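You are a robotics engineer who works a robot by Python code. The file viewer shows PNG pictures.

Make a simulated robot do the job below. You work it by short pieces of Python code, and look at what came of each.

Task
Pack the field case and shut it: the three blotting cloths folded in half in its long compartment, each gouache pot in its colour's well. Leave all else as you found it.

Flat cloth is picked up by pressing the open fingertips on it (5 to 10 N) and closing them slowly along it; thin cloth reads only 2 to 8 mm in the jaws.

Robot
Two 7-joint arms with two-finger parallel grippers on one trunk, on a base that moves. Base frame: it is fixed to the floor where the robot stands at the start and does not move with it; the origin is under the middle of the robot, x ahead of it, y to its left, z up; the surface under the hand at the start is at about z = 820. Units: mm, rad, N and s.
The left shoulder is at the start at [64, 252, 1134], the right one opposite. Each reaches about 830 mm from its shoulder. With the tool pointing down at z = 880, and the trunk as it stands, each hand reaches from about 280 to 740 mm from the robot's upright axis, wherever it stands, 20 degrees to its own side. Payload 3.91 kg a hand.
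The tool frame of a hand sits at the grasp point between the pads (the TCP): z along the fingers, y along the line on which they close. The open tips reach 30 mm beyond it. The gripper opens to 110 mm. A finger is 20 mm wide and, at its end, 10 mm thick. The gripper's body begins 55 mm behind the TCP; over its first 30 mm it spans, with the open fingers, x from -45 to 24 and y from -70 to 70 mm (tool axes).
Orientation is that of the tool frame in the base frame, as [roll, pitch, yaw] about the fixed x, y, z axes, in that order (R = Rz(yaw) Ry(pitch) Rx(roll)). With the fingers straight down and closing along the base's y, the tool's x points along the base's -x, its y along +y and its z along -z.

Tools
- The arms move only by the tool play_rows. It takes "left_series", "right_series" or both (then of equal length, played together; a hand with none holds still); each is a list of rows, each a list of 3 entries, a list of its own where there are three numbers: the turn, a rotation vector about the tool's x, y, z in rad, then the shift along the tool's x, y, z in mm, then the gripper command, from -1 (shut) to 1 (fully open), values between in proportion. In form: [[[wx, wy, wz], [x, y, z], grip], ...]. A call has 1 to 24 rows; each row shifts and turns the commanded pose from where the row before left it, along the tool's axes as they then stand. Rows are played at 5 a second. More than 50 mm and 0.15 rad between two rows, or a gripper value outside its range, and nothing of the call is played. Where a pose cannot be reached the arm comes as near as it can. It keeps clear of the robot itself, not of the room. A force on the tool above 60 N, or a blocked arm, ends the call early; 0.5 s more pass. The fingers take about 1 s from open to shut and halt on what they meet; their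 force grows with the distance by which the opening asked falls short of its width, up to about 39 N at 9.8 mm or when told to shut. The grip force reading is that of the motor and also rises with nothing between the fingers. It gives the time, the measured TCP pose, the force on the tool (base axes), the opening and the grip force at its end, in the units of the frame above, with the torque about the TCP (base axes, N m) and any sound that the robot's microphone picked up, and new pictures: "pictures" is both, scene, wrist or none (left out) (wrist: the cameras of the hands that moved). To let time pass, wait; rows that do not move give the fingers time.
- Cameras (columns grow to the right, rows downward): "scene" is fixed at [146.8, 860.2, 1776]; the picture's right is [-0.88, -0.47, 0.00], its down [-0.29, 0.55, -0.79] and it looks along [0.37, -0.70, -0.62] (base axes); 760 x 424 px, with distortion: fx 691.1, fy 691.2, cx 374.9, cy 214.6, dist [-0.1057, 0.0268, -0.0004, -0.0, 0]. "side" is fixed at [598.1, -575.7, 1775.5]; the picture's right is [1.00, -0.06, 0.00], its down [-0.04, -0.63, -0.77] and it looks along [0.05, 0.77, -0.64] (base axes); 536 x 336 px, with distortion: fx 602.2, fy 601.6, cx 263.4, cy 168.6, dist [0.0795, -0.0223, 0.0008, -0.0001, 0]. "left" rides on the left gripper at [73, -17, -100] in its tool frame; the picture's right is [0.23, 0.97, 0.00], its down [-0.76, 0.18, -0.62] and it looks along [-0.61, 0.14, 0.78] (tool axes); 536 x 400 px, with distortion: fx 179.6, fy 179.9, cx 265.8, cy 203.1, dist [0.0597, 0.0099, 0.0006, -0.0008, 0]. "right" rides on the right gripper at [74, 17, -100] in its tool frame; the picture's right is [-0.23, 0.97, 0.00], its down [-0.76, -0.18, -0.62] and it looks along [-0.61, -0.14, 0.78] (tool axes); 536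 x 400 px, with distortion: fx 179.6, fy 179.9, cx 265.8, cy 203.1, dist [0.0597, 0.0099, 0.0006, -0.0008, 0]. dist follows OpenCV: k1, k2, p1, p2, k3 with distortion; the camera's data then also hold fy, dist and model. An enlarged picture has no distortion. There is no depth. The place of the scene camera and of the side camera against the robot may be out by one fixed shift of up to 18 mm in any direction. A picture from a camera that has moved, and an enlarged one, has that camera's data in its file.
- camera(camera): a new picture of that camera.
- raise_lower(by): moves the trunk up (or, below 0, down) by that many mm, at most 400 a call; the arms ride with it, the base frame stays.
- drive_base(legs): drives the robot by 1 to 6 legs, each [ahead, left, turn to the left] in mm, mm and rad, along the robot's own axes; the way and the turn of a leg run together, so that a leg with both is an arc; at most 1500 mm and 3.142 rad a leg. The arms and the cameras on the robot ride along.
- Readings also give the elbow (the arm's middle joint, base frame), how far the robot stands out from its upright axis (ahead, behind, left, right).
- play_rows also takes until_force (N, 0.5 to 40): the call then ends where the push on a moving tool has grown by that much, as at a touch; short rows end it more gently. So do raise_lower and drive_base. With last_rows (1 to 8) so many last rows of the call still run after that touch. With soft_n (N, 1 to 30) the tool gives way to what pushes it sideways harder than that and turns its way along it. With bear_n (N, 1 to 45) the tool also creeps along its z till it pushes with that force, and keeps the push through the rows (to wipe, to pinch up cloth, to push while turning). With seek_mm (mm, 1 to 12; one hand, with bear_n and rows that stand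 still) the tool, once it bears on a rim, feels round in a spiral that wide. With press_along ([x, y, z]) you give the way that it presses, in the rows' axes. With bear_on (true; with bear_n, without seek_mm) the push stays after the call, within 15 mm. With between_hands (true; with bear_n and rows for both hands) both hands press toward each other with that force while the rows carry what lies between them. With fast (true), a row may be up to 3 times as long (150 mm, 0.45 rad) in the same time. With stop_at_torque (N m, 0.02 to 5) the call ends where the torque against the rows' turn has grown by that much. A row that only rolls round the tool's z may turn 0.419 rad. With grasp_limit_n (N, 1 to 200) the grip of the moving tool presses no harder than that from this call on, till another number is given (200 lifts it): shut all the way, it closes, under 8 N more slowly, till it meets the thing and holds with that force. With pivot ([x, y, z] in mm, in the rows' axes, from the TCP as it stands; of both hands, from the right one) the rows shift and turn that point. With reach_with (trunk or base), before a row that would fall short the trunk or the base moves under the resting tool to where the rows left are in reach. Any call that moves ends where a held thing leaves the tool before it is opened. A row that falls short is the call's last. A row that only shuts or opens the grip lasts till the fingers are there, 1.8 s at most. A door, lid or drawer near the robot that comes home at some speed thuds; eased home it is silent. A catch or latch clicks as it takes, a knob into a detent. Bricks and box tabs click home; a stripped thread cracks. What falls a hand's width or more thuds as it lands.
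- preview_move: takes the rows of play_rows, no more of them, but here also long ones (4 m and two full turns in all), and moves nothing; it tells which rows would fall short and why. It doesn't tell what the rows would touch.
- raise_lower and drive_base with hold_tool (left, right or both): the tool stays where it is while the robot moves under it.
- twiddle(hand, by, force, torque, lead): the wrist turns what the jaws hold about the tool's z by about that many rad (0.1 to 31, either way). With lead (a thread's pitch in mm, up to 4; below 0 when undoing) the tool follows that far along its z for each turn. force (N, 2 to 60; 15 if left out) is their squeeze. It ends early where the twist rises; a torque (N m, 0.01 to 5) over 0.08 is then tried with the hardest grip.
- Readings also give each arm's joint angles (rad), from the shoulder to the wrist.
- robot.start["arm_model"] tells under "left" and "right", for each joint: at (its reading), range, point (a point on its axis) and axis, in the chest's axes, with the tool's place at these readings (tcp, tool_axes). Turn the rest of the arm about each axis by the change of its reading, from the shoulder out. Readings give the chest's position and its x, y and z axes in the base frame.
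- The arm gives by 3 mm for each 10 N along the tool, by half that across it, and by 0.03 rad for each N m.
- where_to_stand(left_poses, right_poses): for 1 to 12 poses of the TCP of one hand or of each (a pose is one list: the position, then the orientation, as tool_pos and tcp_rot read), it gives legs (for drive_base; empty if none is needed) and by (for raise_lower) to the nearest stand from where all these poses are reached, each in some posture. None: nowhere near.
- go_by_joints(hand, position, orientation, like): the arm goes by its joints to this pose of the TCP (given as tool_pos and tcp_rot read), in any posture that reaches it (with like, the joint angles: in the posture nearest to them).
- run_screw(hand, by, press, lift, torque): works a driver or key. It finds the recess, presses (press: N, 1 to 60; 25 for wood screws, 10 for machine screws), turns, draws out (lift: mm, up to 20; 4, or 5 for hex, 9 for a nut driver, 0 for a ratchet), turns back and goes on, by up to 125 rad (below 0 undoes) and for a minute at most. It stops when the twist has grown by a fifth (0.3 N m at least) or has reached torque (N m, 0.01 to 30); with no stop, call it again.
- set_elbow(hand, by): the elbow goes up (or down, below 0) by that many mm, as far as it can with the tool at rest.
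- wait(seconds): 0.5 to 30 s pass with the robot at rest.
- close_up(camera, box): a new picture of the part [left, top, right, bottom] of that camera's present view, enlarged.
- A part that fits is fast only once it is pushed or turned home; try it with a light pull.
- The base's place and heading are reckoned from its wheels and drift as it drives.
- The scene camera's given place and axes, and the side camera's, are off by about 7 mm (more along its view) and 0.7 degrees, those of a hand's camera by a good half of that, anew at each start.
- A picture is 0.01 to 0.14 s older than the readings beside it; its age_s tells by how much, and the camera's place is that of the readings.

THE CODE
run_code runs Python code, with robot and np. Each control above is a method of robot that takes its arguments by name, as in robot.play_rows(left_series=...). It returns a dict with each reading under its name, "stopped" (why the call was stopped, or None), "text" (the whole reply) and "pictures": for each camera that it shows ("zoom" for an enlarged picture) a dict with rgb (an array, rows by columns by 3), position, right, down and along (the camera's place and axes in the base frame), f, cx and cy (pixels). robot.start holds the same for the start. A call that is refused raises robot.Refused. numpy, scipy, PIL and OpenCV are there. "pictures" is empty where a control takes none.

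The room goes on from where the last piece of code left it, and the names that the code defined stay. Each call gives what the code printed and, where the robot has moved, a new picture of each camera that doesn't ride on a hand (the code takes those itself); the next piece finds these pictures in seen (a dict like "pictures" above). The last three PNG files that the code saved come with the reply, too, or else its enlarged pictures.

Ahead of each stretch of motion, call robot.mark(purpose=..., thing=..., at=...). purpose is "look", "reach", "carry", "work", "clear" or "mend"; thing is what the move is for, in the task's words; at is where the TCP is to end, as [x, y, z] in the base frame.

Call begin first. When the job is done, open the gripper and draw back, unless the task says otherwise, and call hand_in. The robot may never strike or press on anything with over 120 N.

Request:
begin()

```text
The code runs in /workdir/runs/start0.
time: 0.0
left_tool_pos: [378.9, 325.6, 1178.6]
left_tcp_rot: [3.136, 0.002, 3.138]
left_ft_force: [0.0, 0.0, 0.0]
left_moment: [0.0, 0.0, 0.0]
left_width: 110.0
left_gripper_force: 0.0
left_joint angles: [0.29, 2.236, 0.595, 1.993, 2.302, -1.585, 0.689]
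left_elbow: [128.0, 503.0, 1345.1]
right_tool_pos: [433.0, -15.3, 1210.4]
right_tcp_rot: [-3.136, -0.009, 3.142]
right_ft_force: [0.0, 0.0, 0.0]
right_moment: [0.0, 0.0, 0.0]
right_width: 110.0
right_gripper_force: 0.0
right_joint angles: [2.672, 0.225, -1.581, 1.477, -0.958, 1.754, -1.836]
right_elbow: [332.0, -297.2, 1329.0]
trunk travel left (down, up): [-398.0, 116.0]
robot x, y, heading: [2.1, -1.0, 0.001]
stands out: [480.0, 290.0, 580.0, 360.0]
chest position: [46.4, -0.1, 1143.3]
chest axes: [[0.8911, 0.0, -0.4539], [0.0, 1.0, 0.0], [0.4539, 0.0, 0.8911]]
at 0 s; pictures: scene, side
```

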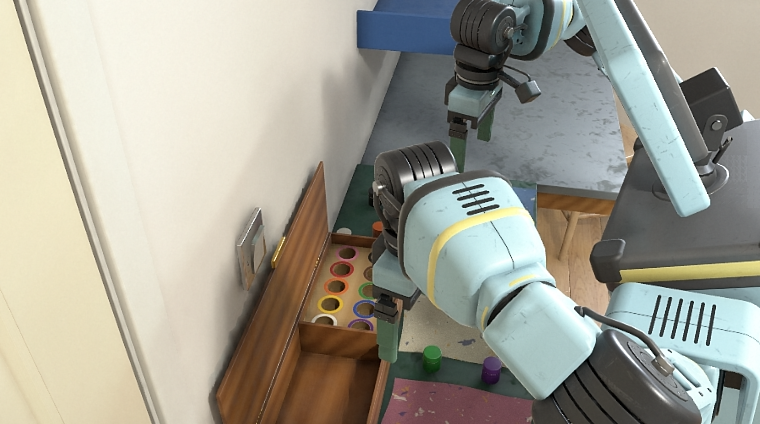

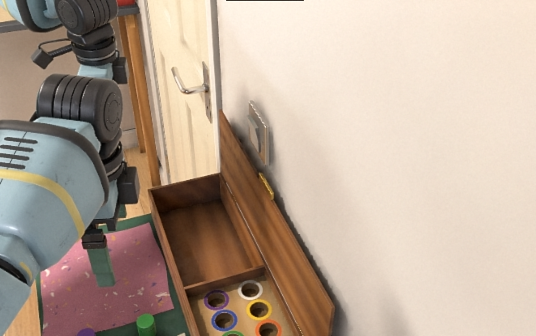

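```python
from PIL import Image
import cv2, json
def save(p,name,scale=1):
    im=Image.fromarray(np.asarray(p['rgb']).astype(np.uint8))
    if scale!=1: im=im.resize((int(im.width*scale),int(im.height*scale)),Image.LANCZOS)
    im.save(name)
def meta(p): return {k:(np.round(v,4).tolist() if isinstance(v,(np.ndarray,list)) else v) for k,v in p.items() if k!='rgb'}
P={}
for c in ['left','right','scene','side']:
    r=robot.camera(camera=c); P[c]=r['pictures'][c]; print(c,meta(P[c]))
save(P['left'],'l.png',2);save(P['right'],'r.png',2);save(P['scene'],'s.png',2)
print({k:v for k,v in robot.start.items() if k not in('pictures','text')})
```

```text
left {'position': [305.2, 307.6, 1278.9], 'right': [-0.2231, 0.9748, 0.0047], 'down': [0.7624, 0.1714, 0.624], 'along': [0.6075, 0.1428, -0.7814], 'f': 179.6, 'cx': 265.8, 'cy': 203.1, 'fy': 179.9, 'dist': [0.0597, 0.0099, 0.0006, -0.0008, 0.0], 'model': 'radial', 'age_s': 0.027}
right {'position': [360.5, 1.3, 1311.7], 'right': [0.2277, 0.9737, -0.0064], 'down': [0.7676, -0.1754, 0.6166], 'along': [0.5992, -0.1454, -0.7873], 'f': 179.6, 'cx': 265.8, 'cy': 203.1, 'fy': 179.9, 'dist': [0.0597, 0.0099, 0.0006, -0.0008, 0.0], 'model': 'radial', 'age_s': 0.026}
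scene {'position': [146.8, 860.2, 1776.0], 'right': [-0.8844, -0.4668, 0.0], 'down': [-0.2885, 0.5466, -0.7861], 'along': [0.367, -0.6952, -0.6181], 'f': 691.1, 'cx': 374.9, 'cy': 214.6, 'fy': 691.2, 'dist': [-0.1057, 0.0268, -0.0004, -0.0, 0.0], 'model': 'radial', 'age_s': 0.09}
side {'position': [598.1, -575.7, 1775.5], 'right': [0.9982, -0.0592, 0.0], 'down': [-0.0377, -0.6348, -0.7718], 'along': [0.0457, 0.7704, -0.6359], 'f': 602.2, 'cx': 263.4, 'cy': 168.6, 'fy': 601.6, 'dist': [0.0795, -0.0223, 0.0008, -0.0001, 0.0], 'model': 'radial', 'age_s': 0.125}
{'stopped': None, 'time': 0.0, 'left_tool_pos': [378.9, 325.6, 1178.6], 'left_tcp_rot': [3.136, 0.002, 3.138], 'left_ft_force': [0.0, 0.0, 0.0], 'left_moment': [0.0, 0.0, 0.0], 'left_width': 110.0, 'left_gripper_force': 0.0, 'left_joint angles': [0.29, 2.236, 0.595, 1.993, 2.302, -1.585, 0.689], 'left_elbow': [128.0, 503.0, 1345.1], 'right_tool_pos': [433.0, -15.3, 1210.4], 'right_tcp_rot': [-3.136, -0.009, 3.142], 'right_ft_force': [0.0, 0.0, 0.0], 'right_moment': [0.0, 0.0, 0.0], 'right_width': 110.0, 'right_gripper_force': 0.0, 'right_joint angles': [2.672, 0.225, -1.581, 1.477, -0.958, 1.754, -1.836], 'right_elbow': [332.0, -297.2, 1329.0], 'trunk travel left (down, up)': [-398.0, 116.0], 'robot x, y, heading': [2.1, -1.0, 0.001], 'stands out': [480.0, 290.0, 580.0, 360.0], 'chest position': [46.4, -0.1, 1143.3], 'chest axes': [[0.8911, 0.0, -0.4539], [0.0, 1.0, 0.0], [0.4539, 0.0, 0.8911]], 'arm_model': {'left': {'at': [0.28955, 2.23664, 0.59603, 1.99247, 2.30191, -1.58406, 0.68871], 'range': [[-1.15192, 2.96706], [-0.40143, 2.56563], [-2.56563, 2.56563], [0.03491, 2.51327], [-2.86234, 2.86234], [-2.00713, 2.00713], [-3.00197, 3.00197]], 'point': [[20.0, 182.0, 0.0], [20.0, 252.0, 0.0], [2.4, 330.5, 59.1], [-18.7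, 503.3, 216.8], [51.6, 457.9, 276.4], [193.9, 324.6, 351.5], [218.9, 324.8, 302.5]], 'axis': [[0.0, -1.0, 0.0], [0.9584, 0.0, 0.2855], [0.1764, -0.7864, -0.592], [0.7238, 0.5112, -0.4635], [-0.6809, 0.6382, -0.3594], [-0.5667, -0.7699, -0.2935], [-0.4549, -0.0047, 0.8905]], 'slides': [False, False, False, False, False, False, False], 'tcp': [280.3, 325.4, 182.3], 'tool_axes': [[-0.8905, 0.0034, -0.4549], [0.0009, 1.0, 0.0058], [0.4549, 0.0047, -0.8905]]}, 'right': {'at': [2.6721, 0.22445, -1.58109, 1.47637, -0.95784, 1.75475, -1.83661], 'range': [[-1.15192, 2.96706], [-0.40143, 2.56563], [-2.56563, 2.56563], [0.03491, 2.51327], [-2.86234, 2.86234], [-2.00713, 2.00713], [-3.00197, 3.00197]], 'point': [[20.0, -182.0, 0.0], [20.0, -252.0, 0.0], [64.0, -274.2, 86.8], [170.1, -296.8, 295.2], [197.8, -212.9, 347.6], [229.3, -14.6, 405.1], [253.9, -14.8, 355.9]], 'axis': [[0.0, -1.0, 0.0], [0.8918, 0.0, -0.4524], [0.441, -0.2226, 0.8694], [-0.8907, 0.01, 0.4544], [0.151, 0.9495, 0.2751], [-0.8631, 0.2623, -0.4317], [0.4462, -0.0044, -0.8949]], 'slides': [False, False, False, False, False, False, False], 'tcp': [314.1, -15.4, 235.1], 'tool_axes': [[-0.8949, -0.0005, -0.4462], [0.0016, 1.0, -0.0042], [0.4462, -0.0044, -0.8949]]}}}
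at 0 s; pictures: l.png, r.png, s.png
```

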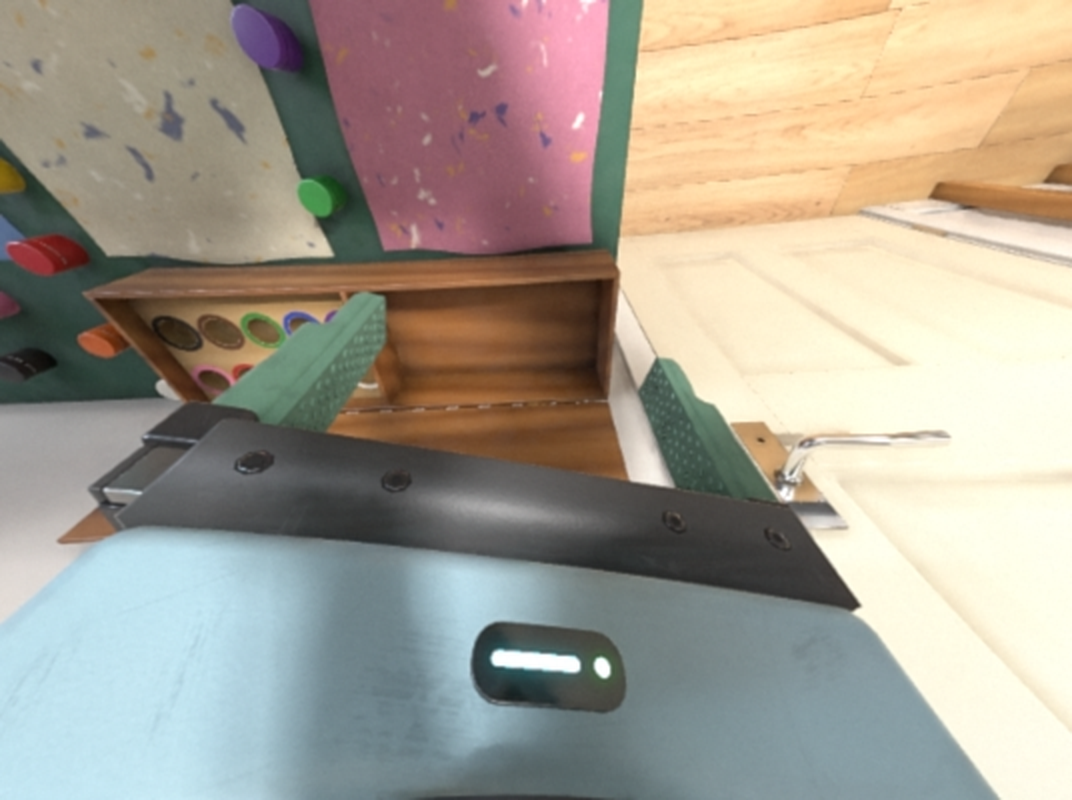

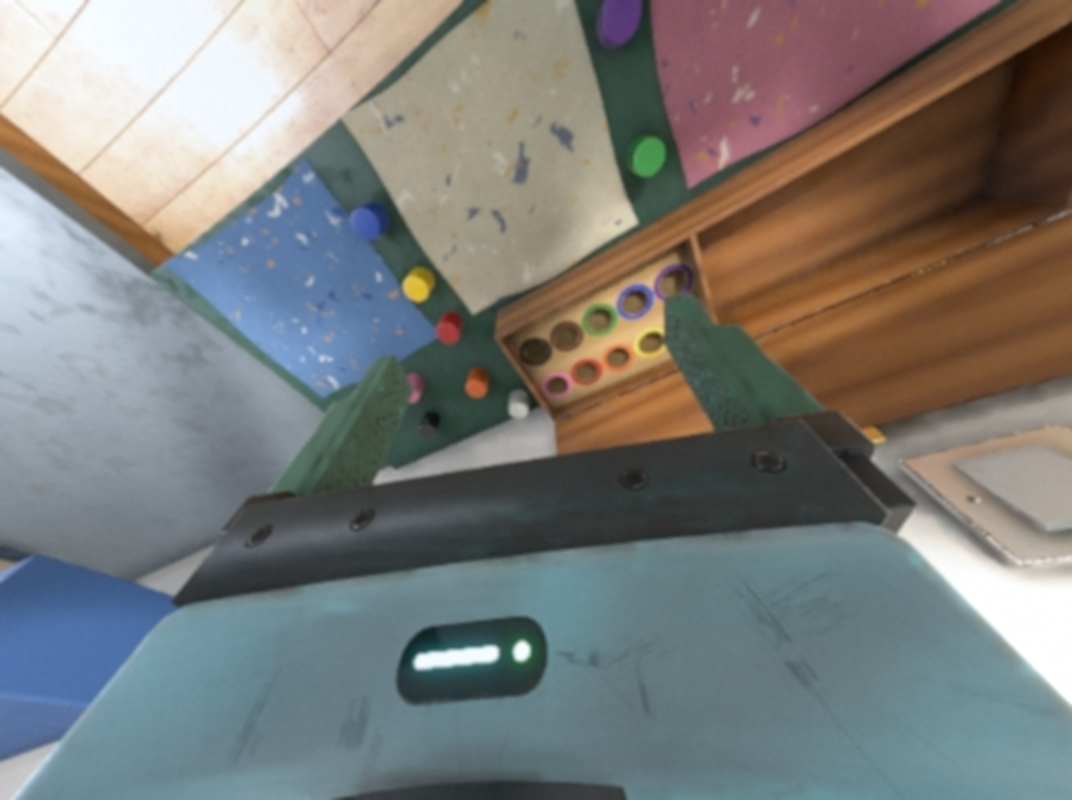

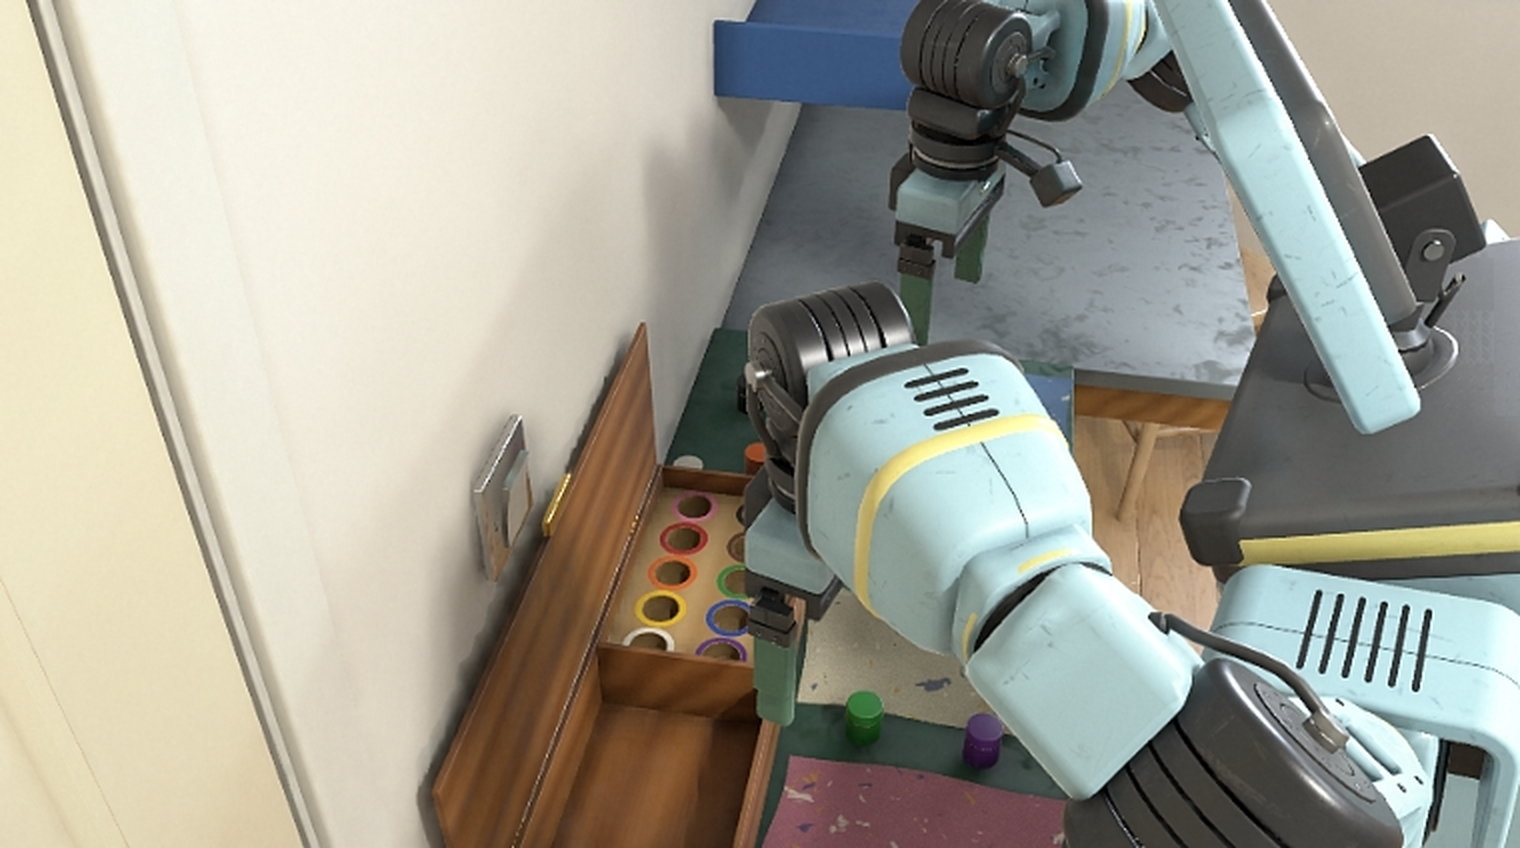

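```python
from scipy.spatial.transform import Rotation as Rot
def KD(p):
    K=np.array([[p['f'],0,p['cx']],[0,p.get('fy',p['f']),p['cy']],[0,0,1.]]); D=np.array(p.get('dist',[0,0,0,0,0]),float); return K,D
def CR(p): return np.array([p['right'],p['down'],p['along']],float)
def ray(p,uv):
    K,D=KD(p); n=cv2.undistortPointsIter(np.array([[uv]],float),K,D,None,None,(3,100,1e-9))[0,0]
    d=CR(p).T@np.array([n[0],n[1],1]); return np.array(p['position'],float),d/np.linalg.norm(d)
def onz(p,uv,z):
    o,d=ray(p,uv); return o+d*(z-o[2])/d[2]
def proj(p,X):
    X=np.asarray(X,float); sh=X.shape[:-1]; c=(X.reshape(-1,3)-np.array(p['position']))@CR(p).T
    K,D=KD(p); z=np.maximum(c[:,2],1e-3); x=c[:,0]/z;y=c[:,1]/z;r2=x*x+y*y
    k1,k2,p1,p2,k3=D; f=1+k1*r2+k2*r2*r2+k3*r2**3
    xd=x*f+2*p1*x*y+p2*(r2+2*x*x); yd=y*f+p1*(r2+2*y*y)+2*p2*x*y
    uv=np.stack([K[0,0]*xd+K[0,2],K[1,1]*yd+K[1,2]],-1); uv[(c[:,2]<1)|(r2>9)]=-1e4
    return uv.reshape(*sh,2)
def tri(*obs):
    A=np.zeros((3,3));b=np.zeros(3);rs=[]
    for p,uv in obs:
        o,d=ray(p,uv);M=np.eye(3)-np.outer(d,d);A+=M;b+=M@o;rs.append((o,M))
    X=np.linalg.solve(A,b); return X,[round(float(np.linalg.norm(M@(X-o))),1) for o,M in rs]
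def top(p,z,xr,yr,s=1.5,grid=50,name=None):
    # picture: up=+x, left=+y
    xs=np.arange(xr[1],xr[0],-1/s); ys=np.arange(yr[1],yr[0],-1/s)
    Y,X=np.meshgrid(ys,xs); uv=proj(p,np.stack([X,Y,np.full_like(X,z)],-1)).astype(np.float32)
    im=cv2.remap(np.ascontiguousarray(p['rgb']).astype(np.uint8),uv[...,0],uv[...,1],cv2.INTER_CUBIC)
    if grid:
        ov=im.copy()
        for x in range(int(np.ceil(xr[0]/grid))*grid,int(xr[1])+1,grid):
            v=int(round((xr[1]-x)*s)); cv2.line(ov,(0,v),(im.shape[1],v),(255,255,255),1)
        for y in range(int(np.ceil(yr[0]/grid))*grid,int(yr[1])+1,grid):
            u=int(round((yr[1]-y)*s)); cv2.line(ov,(u,0),(u,im.shape[0]),(255,255,255),1)
        im=cv2.addWeighted(im,.72,ov,.28,0)
        for x in range(int(np.ceil(xr[0]/grid))*grid,int(xr[1])+1,grid):
            v=int(round((xr[1]-x)*s)); cv2.putText(im,str(x),(2,v-2),0,.42,(255,255,0),1)
        for y in range(int(np.ceil(yr[0]/grid))*grid,int(yr[1])+1,grid):
            u=int(round((yr[1]-y)*s)); cv2.putText(im,str(y),(u+2,12),0,.42,(0,255,255),1)
    if name: Image.fromarray(im).save(name)
    return im
def zoom(c,box):
    return robot.close_up(camera=c,box=box)['pictures']['zoom']
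ZR=zoom('right',[60,0,400,254]); ZL=zoom('left',[0,0,340,254])
print(meta(ZR),ZR['rgb'].shape)
top(P['right'],820,(150,750),(-450,600),1.3,name='a.png');top(P['left'],820,(150,750),(-450,600),1.3,name='b.png'); save(ZR,'c.png')
```

```text
{'position': [360.5, 1.3, 1311.7], 'right': [0.2277, 0.9737, -0.0064], 'down': [0.7676, -0.1754, 0.6166], 'along': [0.5992, -0.1454, -0.7873], 'f': 298.0, 'cx': 317.7, 'cy': 311.9, 'age_s': 0.026} (396, 536, 3)
at 0 s; pictures: a.png, b.png, c.png
```

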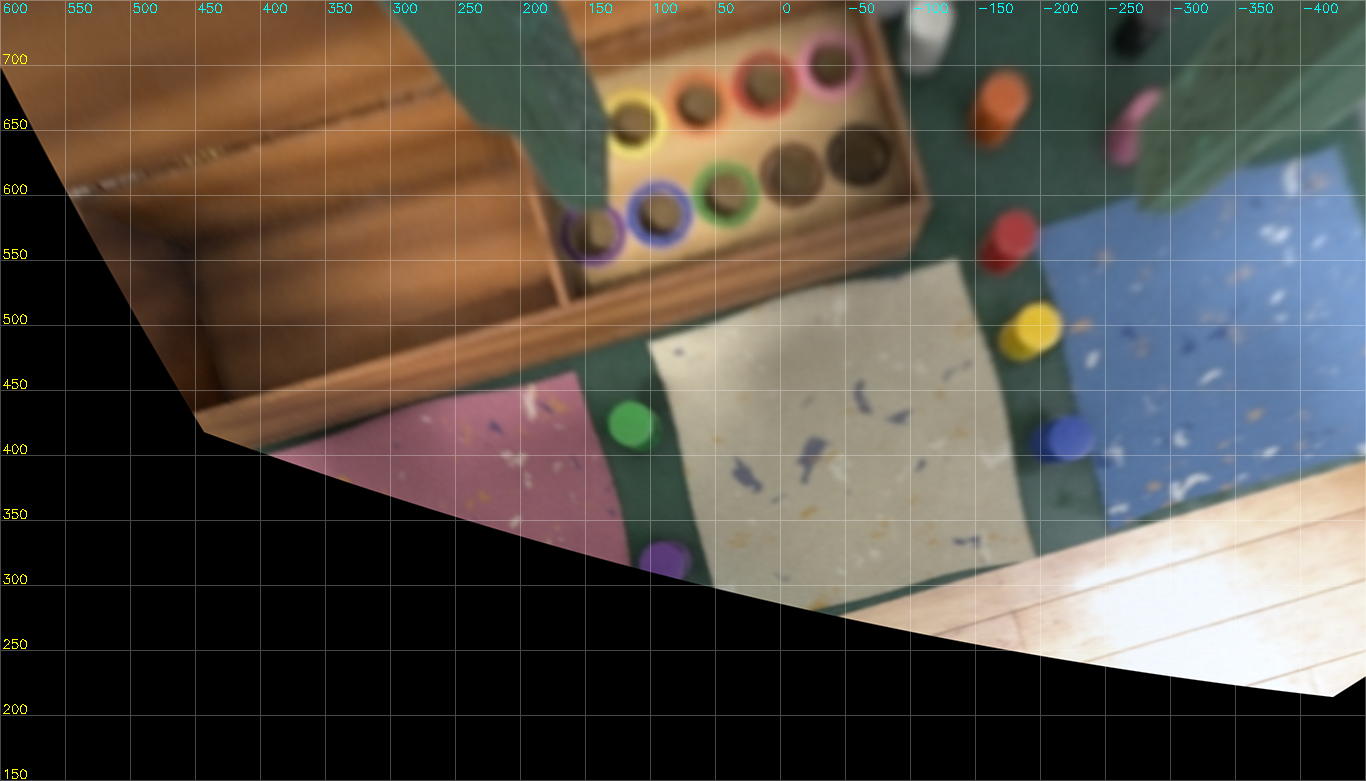

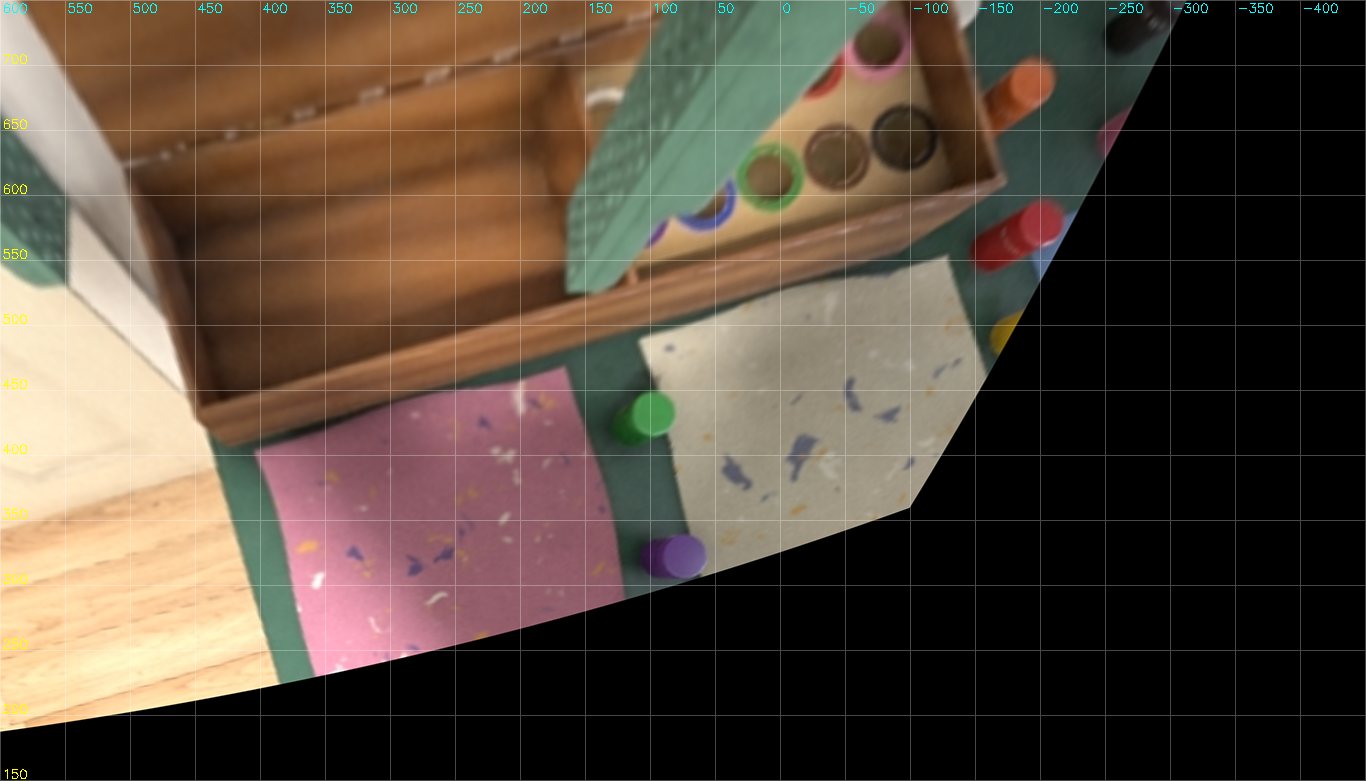

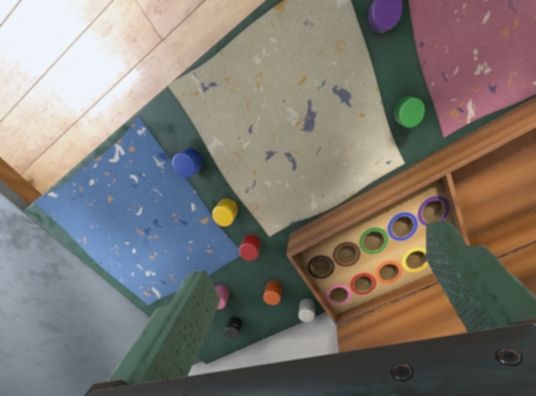

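```python
z1=zoom('right',[140,140,290,252]); save(z1,'a.png',2)
z2=zoom('scene',[290,130,560,330]); save(z2,'b.png',1.5)
z3=zoom('side',[100,90,380,336]); save(z3,'c.png',2)
```

```text
at 0 s; pictures: a.png, b.png, c.png
```

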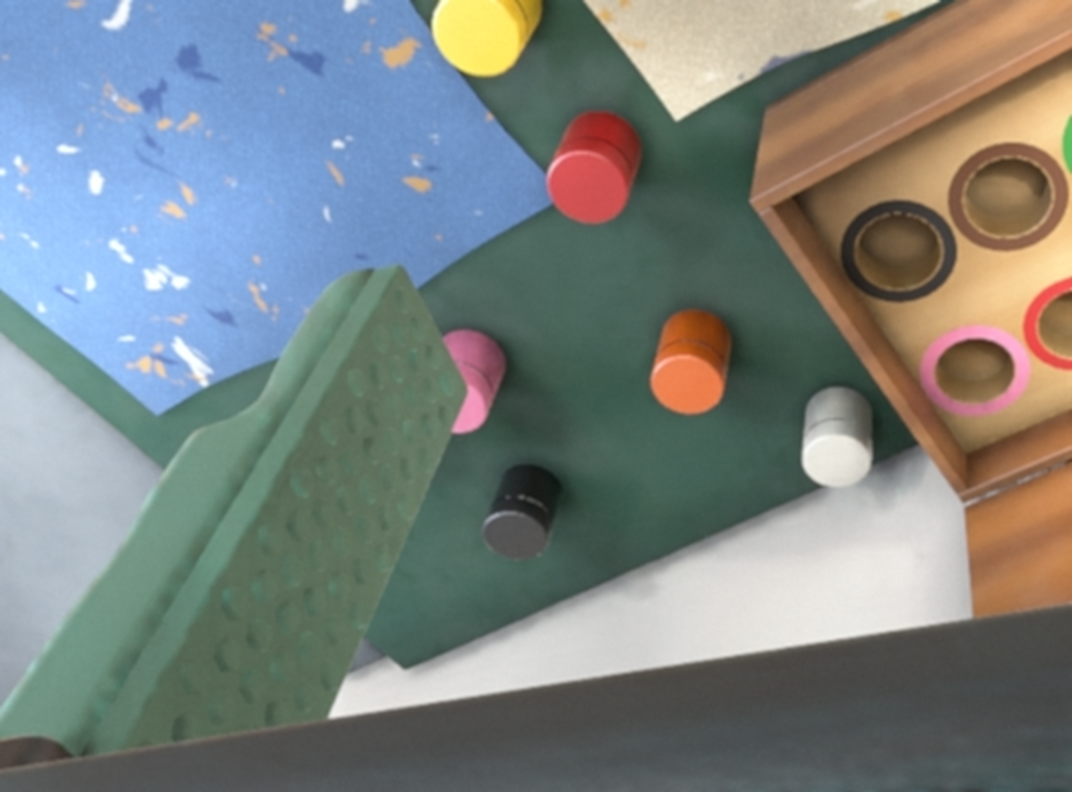

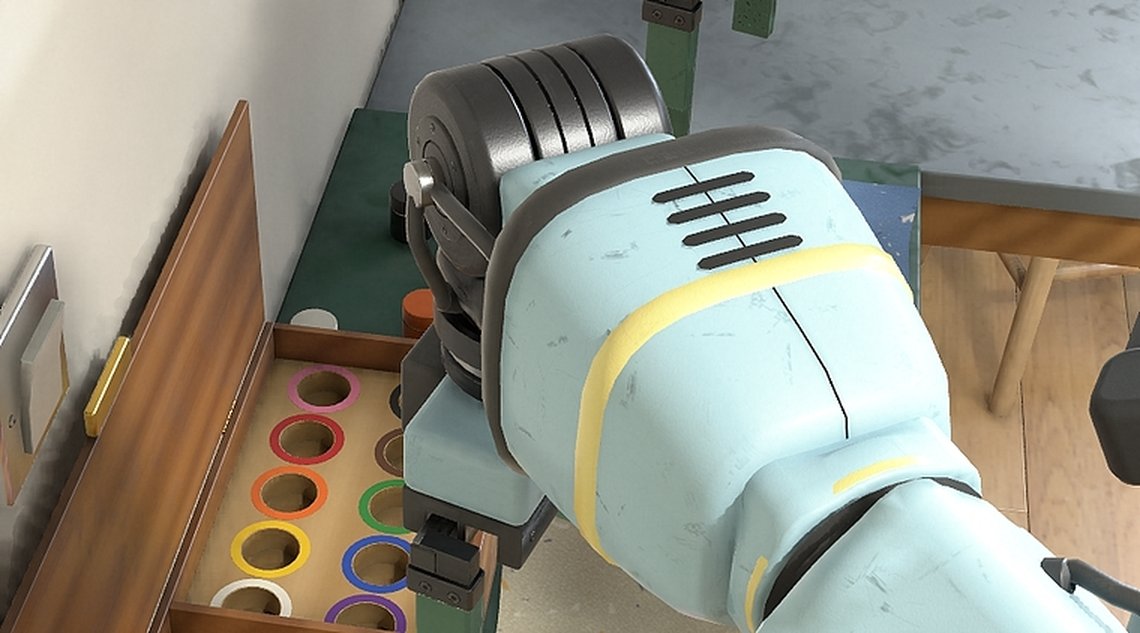

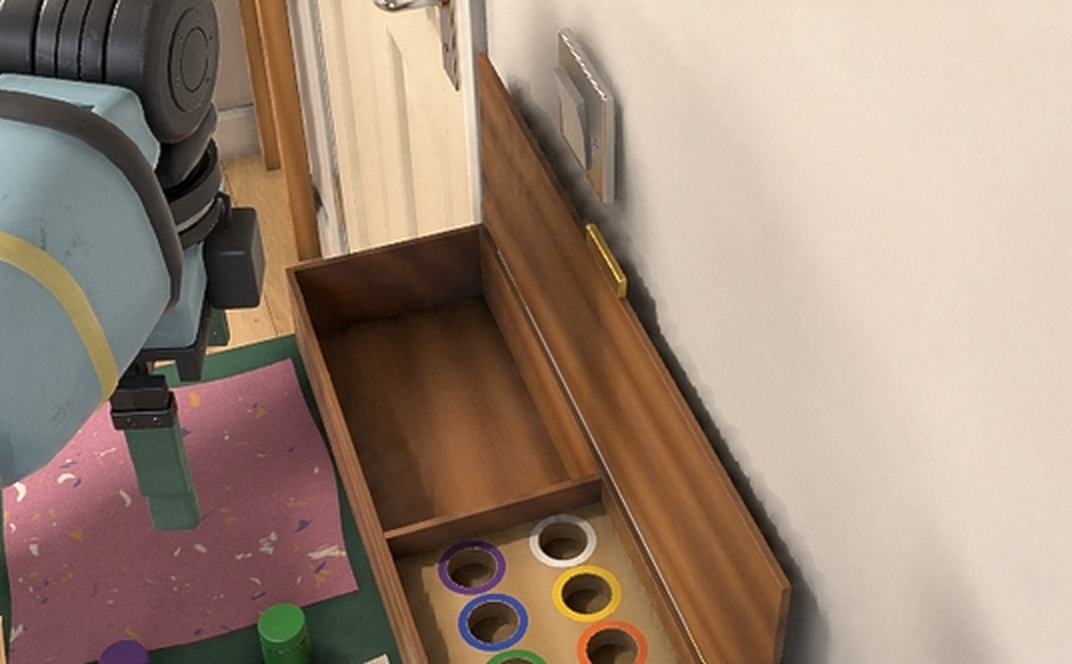

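```python
Z={}
Z['r1']=zoom('right',[235,100,375,215]); save(Z['r1'],'a.png',2)
Z['l1']=zoom('left',[30,110,190,230]); save(Z['l1'],'b.png',2)
Z['l2']=zoom('left',[170,100,330,220]); save(Z['l2'],'c.png',2)
Z['r0']=z1;Z['s0']=z2;Z['d0']=z3
for k in Z: print(k,Z[k]['rgb'].shape,Z[k]['f'])
```

```text
r1 (396, 536, 3) 630.3
l1 (396, 536, 3) 607.0
l2 (396, 536, 3) 603.1
r0 (396, 536, 3) 639.4
s0 (422, 760, 3) 1442.7
d0 (332, 536, 3) 815.5
at 0 s; pictures: a.png, b.png, c.png
```

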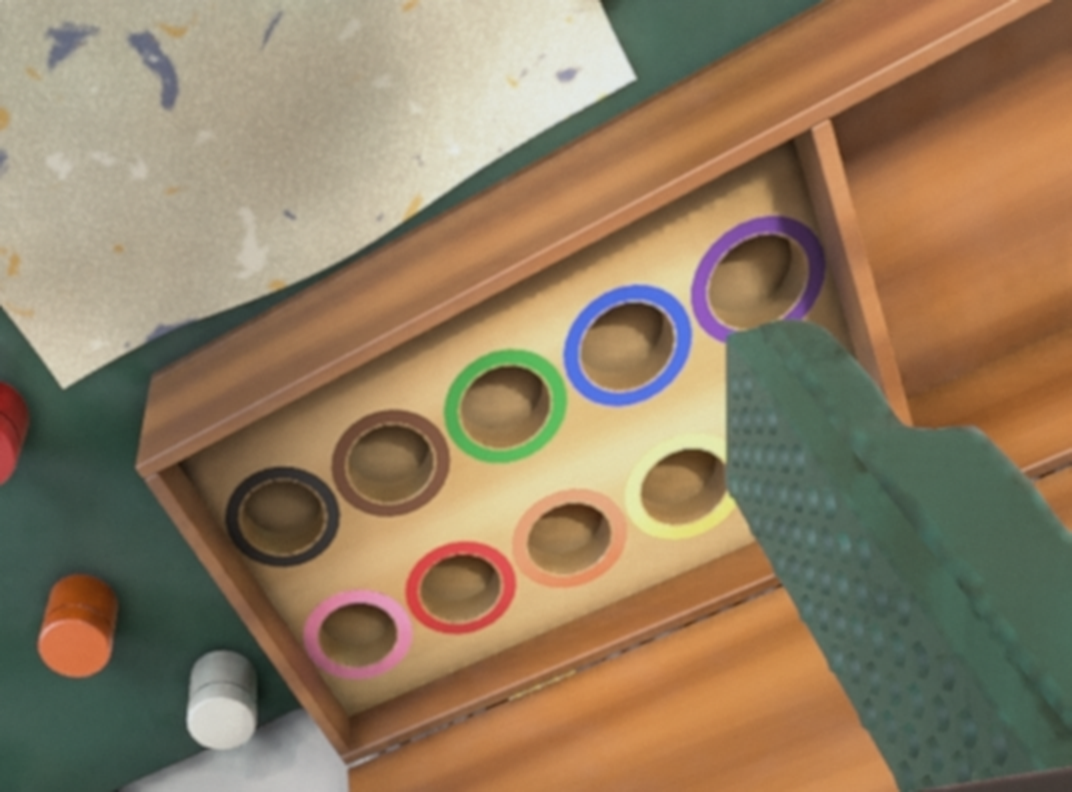

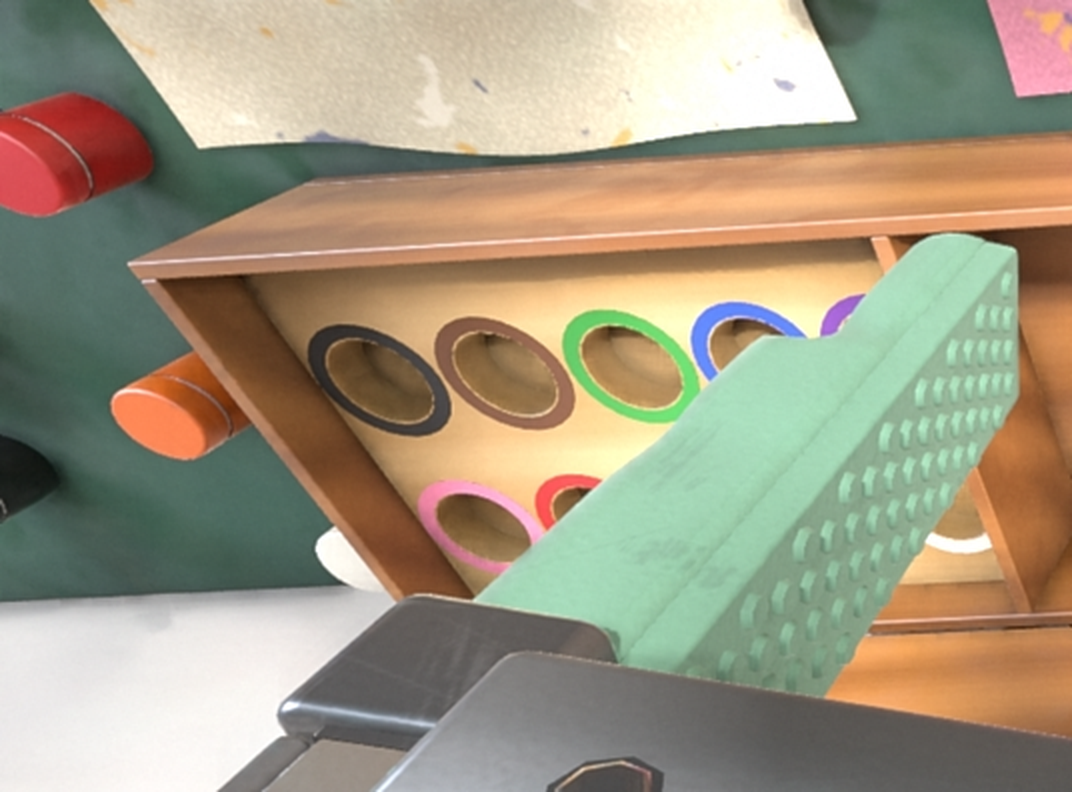

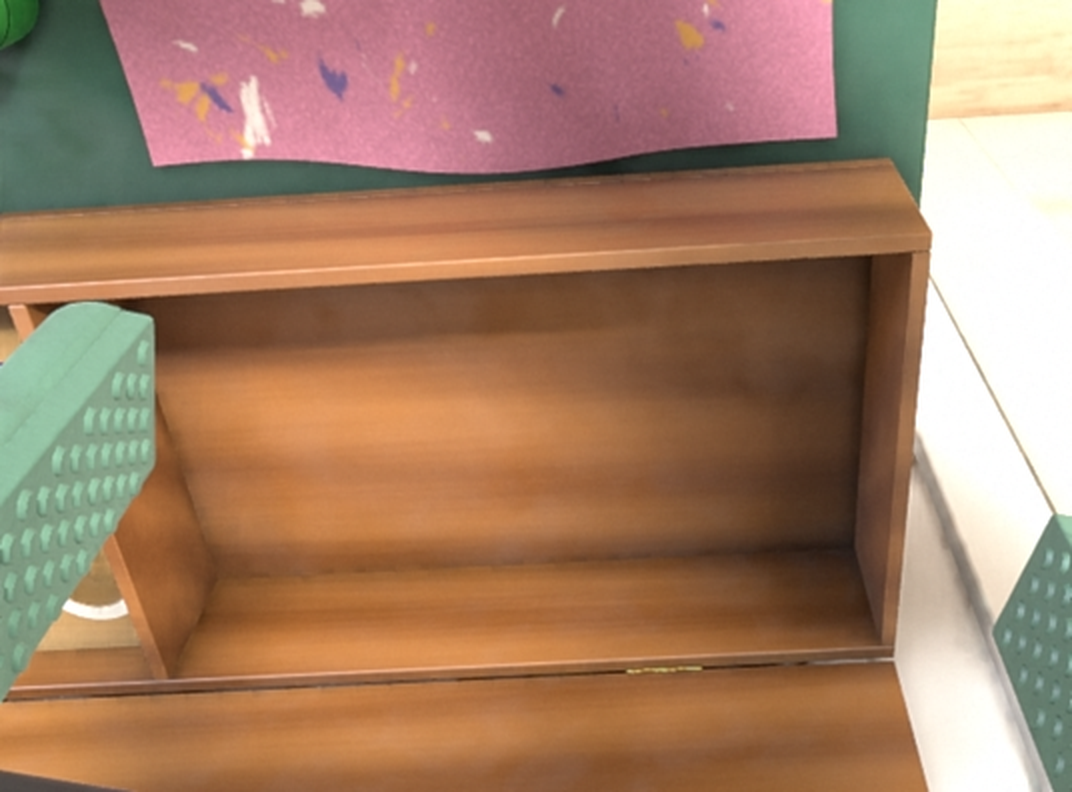

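```python
def o(k,u,v,s=2): return (Z[k],((u+.5)/s-.5,(v+.5)/s-.5))
F={
'cream_farR':[o('r1',65,388),o('l1',197,149)],
'cream_farL':[o('r1',636,78),o('l1',857,120)],
'case_FR_top':[o('r1',137,466),o('l1',128,264)],
'case_FR_bot':[o('r1',151,376),o('l1',309,181)],
'div_F':[o('r1',822,123),o('l1',880,238),o('d0',390,536)],
'black':[o('r1',283,516),o('l1',379,380)],
'brown':[o('r1',391,463),o('l1',504,373)],
'green':[o('r1',506,406),o('l1',632,366)],
'pink':[o('r1',358,634),o('l1',481,527),o('s0',324,389,1.5)],
'blue':[o('r1',628,345),o('d0',493,622),o('s0',380,565,1.5)],
'yellow':[o('r1',685,486),o('d0',587,594),o('s0',271,549,1.5)],
'purple':[o('r1',758,281),o('d0',473,568)],
'case_FL_top':[o('l2',931,234),o('d0',286,269)],
'case_BL_top':[o('l2',894,657),o('d0',484,224)],
'div_B':[o('l2',164,679),o('d0',599,479),o('s0',171,606,1.5)],
'case_BR_top':[o('r1',345,763),o('s0',265,323,1.5)],
'lid_R':[o('d0',786,587),o('s0',244,101,1.5)],
'pink_farL':[o('l2',836,137),o('d0',291,358)],
'pink_farR':[o('l2',154,166),o('d0',358,589)],
'orange_top':[o('r1',75,647),o('l1',160,424)],
}
for k,v in F.items():
    X,e=tri(*v); print(k,np.round(X,1),e)
```

```text
cream_farR [ 556.9 -135.2  812.3] [1.7, 1.7]
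cream_farL [491.6 105.3 809.8] [2.3, 2.3]
case_FR_top [560.5 -97.5 892. ] [1.5, 1.5]
case_FR_bot [560.  -98.2 813.1] [2.1, 2.1]
div_F [495.9 145.8 896.9] [5.1, 0.6, 4.7]
black [606.6 -52.6 867.9] [1.8, 1.8]
brown [593.2  -6.5 867.8] [1.8, 1.8]
green [580.2  39.8 866.9] [1.9, 1.9]
pink [678.  -36.1 859.7] [4.1, 4.4, 4.2]
blue [567.7  91.4 868.6] [7.1, 4.5, 4.4]
yellow [631.  110.  868.4] [7.1, 5.0, 3.3]
purple [550.9 132.2 876.1] [4.8, 4.8]
case_FL_top [405.4 424.3 904.7] [0.9, 0.9]
case_BL_top [564.3 471.8 903.8] [0.0, 0.0]
div_B [645.  193.6 895.7] [3.5, 1.4, 3.3]
case_BR_top [734.2 -53.2 876.2] [2.9, 2.9]
lid_R [ 730.6  -34.9 1064.2] [0.1, 0.1]
pink_farL [402.  403.6 825. ] [1.2, 1.2]
pink_farR [468.5 167.1 820.3] [0.0, 0.0]
orange_top [ 661.5 -161.1  848.7] [1.9, 1.9]
at 0 s; pictures: none, as the robot has not moved
```

```python
from scipy.optimize import least_squares
camof={'r':'right','l':'left','s':'scene','d':'side'}
def zkey(p): return [k for k in Z if Z[k] is p][0]
def corr(p,c):
    q=dict(p); R=Rot.from_rotvec(c[3:6]).as_matrix()
    q['position']=np.array(p['position'])+c[:3]
    for k in('right','down','along'): q[k]=R@np.array(p[k])
    return q
names=['x0','y0','yaw','zt','W','L','H','yd','zw','wx1','wx2','wy','wp','lx','lz']
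m0=dict(x0=560,y0=-97,yaw=.28,zt=820,W=170,L=540,H=80,yd=252,zw=50,wx1=55,wx2=115,wy=32,wp=48,lx=190,lz=250)
def model(m):
    c,s=np.cos(m['yaw']),np.sin(m['yaw'])
    f=lambda a,b,h: np.array([m['x0']+c*a-s*b,m['y0']+s*a+c*b,m['zt']+h])
    W,L,H=m['W'],m['L'],m['H']
    M={'case_FR_top':f(0,0,H),'case_FR_bot':f(0,0,0),'case_FL_top':f(0,L,H),'case_FL_bot':f(0,L,0),'case_BL_top':f(W,L,H),'case_BR_top':f(W,0,H),
       'div_F':f(7,m['yd'],H),'div_B':f(W-7,m['yd'],H),'lid_R':f(m['lx'],0,m['lz']),'lid_L':f(m['lx'],L,m['lz'])}
    for i,k in enumerate(['black','brown','green','blue','purple']): M[k]=f(m['wx1'],m['wy']+i*m['wp'],m['zw'])
    for i,k in enumerate(['pink','red','orange','yellow','white']): M[k]=f(m['wx2'],m['wy']+i*m['wp'],m['zw'])
    return M
F['red']=[o('r1',461,587),o('s0',307,439,1.5)]
F['orange']=[o('r1',570,538),o('s0',289,493,1.5)]
F['white']=[o('d0',563,541)]
F['case_FL_bot']=[o('l2',889,158)]
F['lid_L']=[o('d0',483,54)]
free=['cream_farR','cream_farL','pink_farL','pink_farR','orange_top']
def unpack(x):
    m=dict(zip(names,x[:15])); cs={k:x[15+6*i:21+6*i] for i,k in enumerate('rlsd')}; sh=x[39:42]; fr=x[42:].reshape(-1,3); return m,cs,sh,fr
def res(x,verbose=False):
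    m,cs,sh,fr=unpack(x); M=model(m); M.update(dict(zip(free,fr))); r=[]
    for k,v in F.items():
        for p,uv in v:
            zk=zkey(p); e=proj(corr(p,cs[zk[0]]),M[k])-np.array(uv); r+=list(e/0.8)
            if verbose: print(k,zk,np.round(e,1),end='; ')
    for k in 'rl': r+=list(cs[k][:3]/3.5)+list(cs[k][3:]/.005)
    for k in 'sd': r+=list((cs[k][:3]-sh)/5)+list(cs[k][3:]/.008)
    r+=list(sh/9); r+=list((fr[:4,2]-m['zt']-2)/1.5); r.append((m['zt']-820)/5)
    return np.array(r)
x0=np.r_[[m0[k] for k in names],np.zeros(27),np.concatenate([tri(*F[k])[0] for k in free])]
S=least_squares(res,x0,loss='soft_l1',x_scale='jac'); m,cs,sh,fr=unpack(S.x); res(S.x,True)
print();print({k:round(v,3) for k,v in m.items()}); print({k:np.round(v,4).tolist() for k,v in cs.items()},sh); print(fr)
```

```text
cream_farR r1 [0.3 0. ]; cream_farR l1 [-0.2  0. ]; cream_farL r1 [ 0.3 -0.1]; cream_farL l1 [-0.4  0.1]; case_FR_top r1 [-0.5 -0.4]; case_FR_top l1 [-0.5 -0.5]; case_FR_bot r1 [0.5 0.1]; case_FR_bot l1 [ 1.7 -0.5]; div_F r1 [-0.   0.5]; div_F l1 [0.8 0.9]; div_F d0 [-0.8  0.2]; black r1 [-0.2  0.2]; black l1 [-0.   0.5]; brown r1 [-0.1 -0.1]; brown l1 [0.2 0.5]; green r1 [-0.2 -0.2]; green l1 [-0.6  0.5]; pink r1 [-0.1  0. ]; pink l1 [0.7 0.2]; pink s0 [0.  0.3]; blue r1 [-0.1 -0. ]; blue d0 [0.2 0. ]; blue s0 [ 0.4 -0.3]; yellow r1 [ 0.  -0.3]; yellow d0 [-0.4 -0.1]; yellow s0 [-0.5  0.2]; purple r1 [ 0.1 -0.4]; purple d0 [-0.4 -0.1]; case_FL_top l2 [ 0.2 -1. ]; case_FL_top d0 [0.4 0.9]; case_BL_top l2 [-0.6 -0.4]; case_BL_top d0 [0.2 0.2]; div_B l2 [-0.8 -1. ]; div_B d0 [ 0.1 -1.3]; div_B s0 [-0.4 -0.2]; case_BR_top r1 [0.6 1.1]; case_BR_top s0 [ 0.5 -0.1]; lid_R d0 [0.2 0.9]; lid_R s0 [-0.2 -0.2]; pink_farL l2 [ 0.  -0.1]; pink_farL d0 [ 0.4 -0. ]; pink_farR l2 [-0.2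 -0.2]; pink_farR d0 [ 0.5 -0.8]; orange_top r1 [0.  0.1]; orange_top l1 [-0.  -0.1]; red r1 [-0.1  0.2]; red s0 [0.1 0.5]; orange r1 [-0.2 -0.1]; orange s0 [ 0.1 -0.1]; white d0 [-0.2  0.1]; case_FL_bot l2 [0.4 0.9]; lid_L d0 [-0.4 -0.3]; 
{'x0': np.float64(561.045), 'y0': np.float64(-94.061), 'yaw': np.float64(0.291), 'zt': np.float64(818.334), 'W': np.float64(166.846), 'L': np.float64(541.167), 'H': np.float64(78.71), 'yd': np.float64(248.173), 'zw': np.float64(55.083), 'wx1': np.float64(56.94), 'wx2': np.float64(122.497), 'wy': np.float64(29.837), 'wp': np.float64(47.814), 'lx': np.float64(172.926), 'lz': np.float64(248.412)}
{'r': [0.6238, 1.4912, 2.3271, 0.003, -0.0058, 0.0033], 'l': [-0.0845, -1.2918, -1.0764, -0.0041, 0.0011, 0.0069], 's': [-2.4101, -0.3144, 3.3539, -0.0017, -0.0017, -0.0062], 'd': [-6.5713, -2.1623, -5.8274, 0.0009, -0.0002, -0.0073]} [-3.80237508 -1.06642332 -0.89386997]
[[ 557.44193062 -130.40176025  819.64918158]
 [ 491.1888162   107.23744768  818.58601925]
 [ 402.37451451  402.29241878  820.57167068]
 [ 468.74197342  164.81531505  819.48580124]
 [ 662.01452336 -156.60038554  854.28404278]]
at 0 s; pictures: none, as the robot has not moved
```

```python
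YAW=0.291; RT=Rot.from_euler('z',YAW).as_matrix(); ZT=818.5
def B(t): return RT@np.asarray(t,float)     # table axes -> base
def T(x): return RT.T@np.asarray(x,float)
CS={camof[k]:v for k,v in cs.items()}
def inT(p,cam=None):
    q=corr(p,CS[cam]) if cam else dict(p)
    for k in('position','right','down','along'): q[k]=T(q[k])
    return q
M=model(m); MT={k:T(v) for k,v in M.items()}
for k,v in MT.items(): print(k,np.round(v,1))
ZR2=zoom('right',[60,0,360,222]); ZL2=zoom('left',[60,0,330,200]); ZD=zoom('side',[20,190,255,336])
top(inT(ZR2,'right'),ZT+2,(220,740),(-650,100),1.8,name='a.png')
top(inT(ZL2,'left'),ZT+2,(220,740),(-300,350),1.8,name='b.png')
top(inT(ZD,'side'),ZT+2,(220,740),(-100,350),1.8,name='c.png');
```

```text
case_FR_top [ 510.5 -251.1  897. ]
case_FR_bot [ 510.5 -251.1  818.3]
case_FL_top [510.5 290.1 897. ]
case_FL_bot [510.5 290.1 818.3]
case_BL_top [677.4 290.1 897. ]
case_BR_top [ 677.3 -251.1  897. ]
div_F [517.5  -2.9 897. ]
div_B [670.4  -2.9 897. ]
lid_R [ 683.4 -251.1 1066.7]
lid_L [ 683.5  290.1 1066.7]
black [ 567.4 -221.2  873.4]
brown [ 567.4 -173.4  873.4]
green [ 567.4 -125.6  873.4]
blue [567.4 -77.8 873.4]
purple [567.4 -30.  873.4]
pink [ 633.  -221.3  873.4]
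red [ 633.  -173.4  873.4]
orange [ 633.  -125.6  873.4]
yellow [633.  -77.8 873.4]
white [633.  -30.  873.4]
at 0 s; pictures: a.png, b.png, c.png
```

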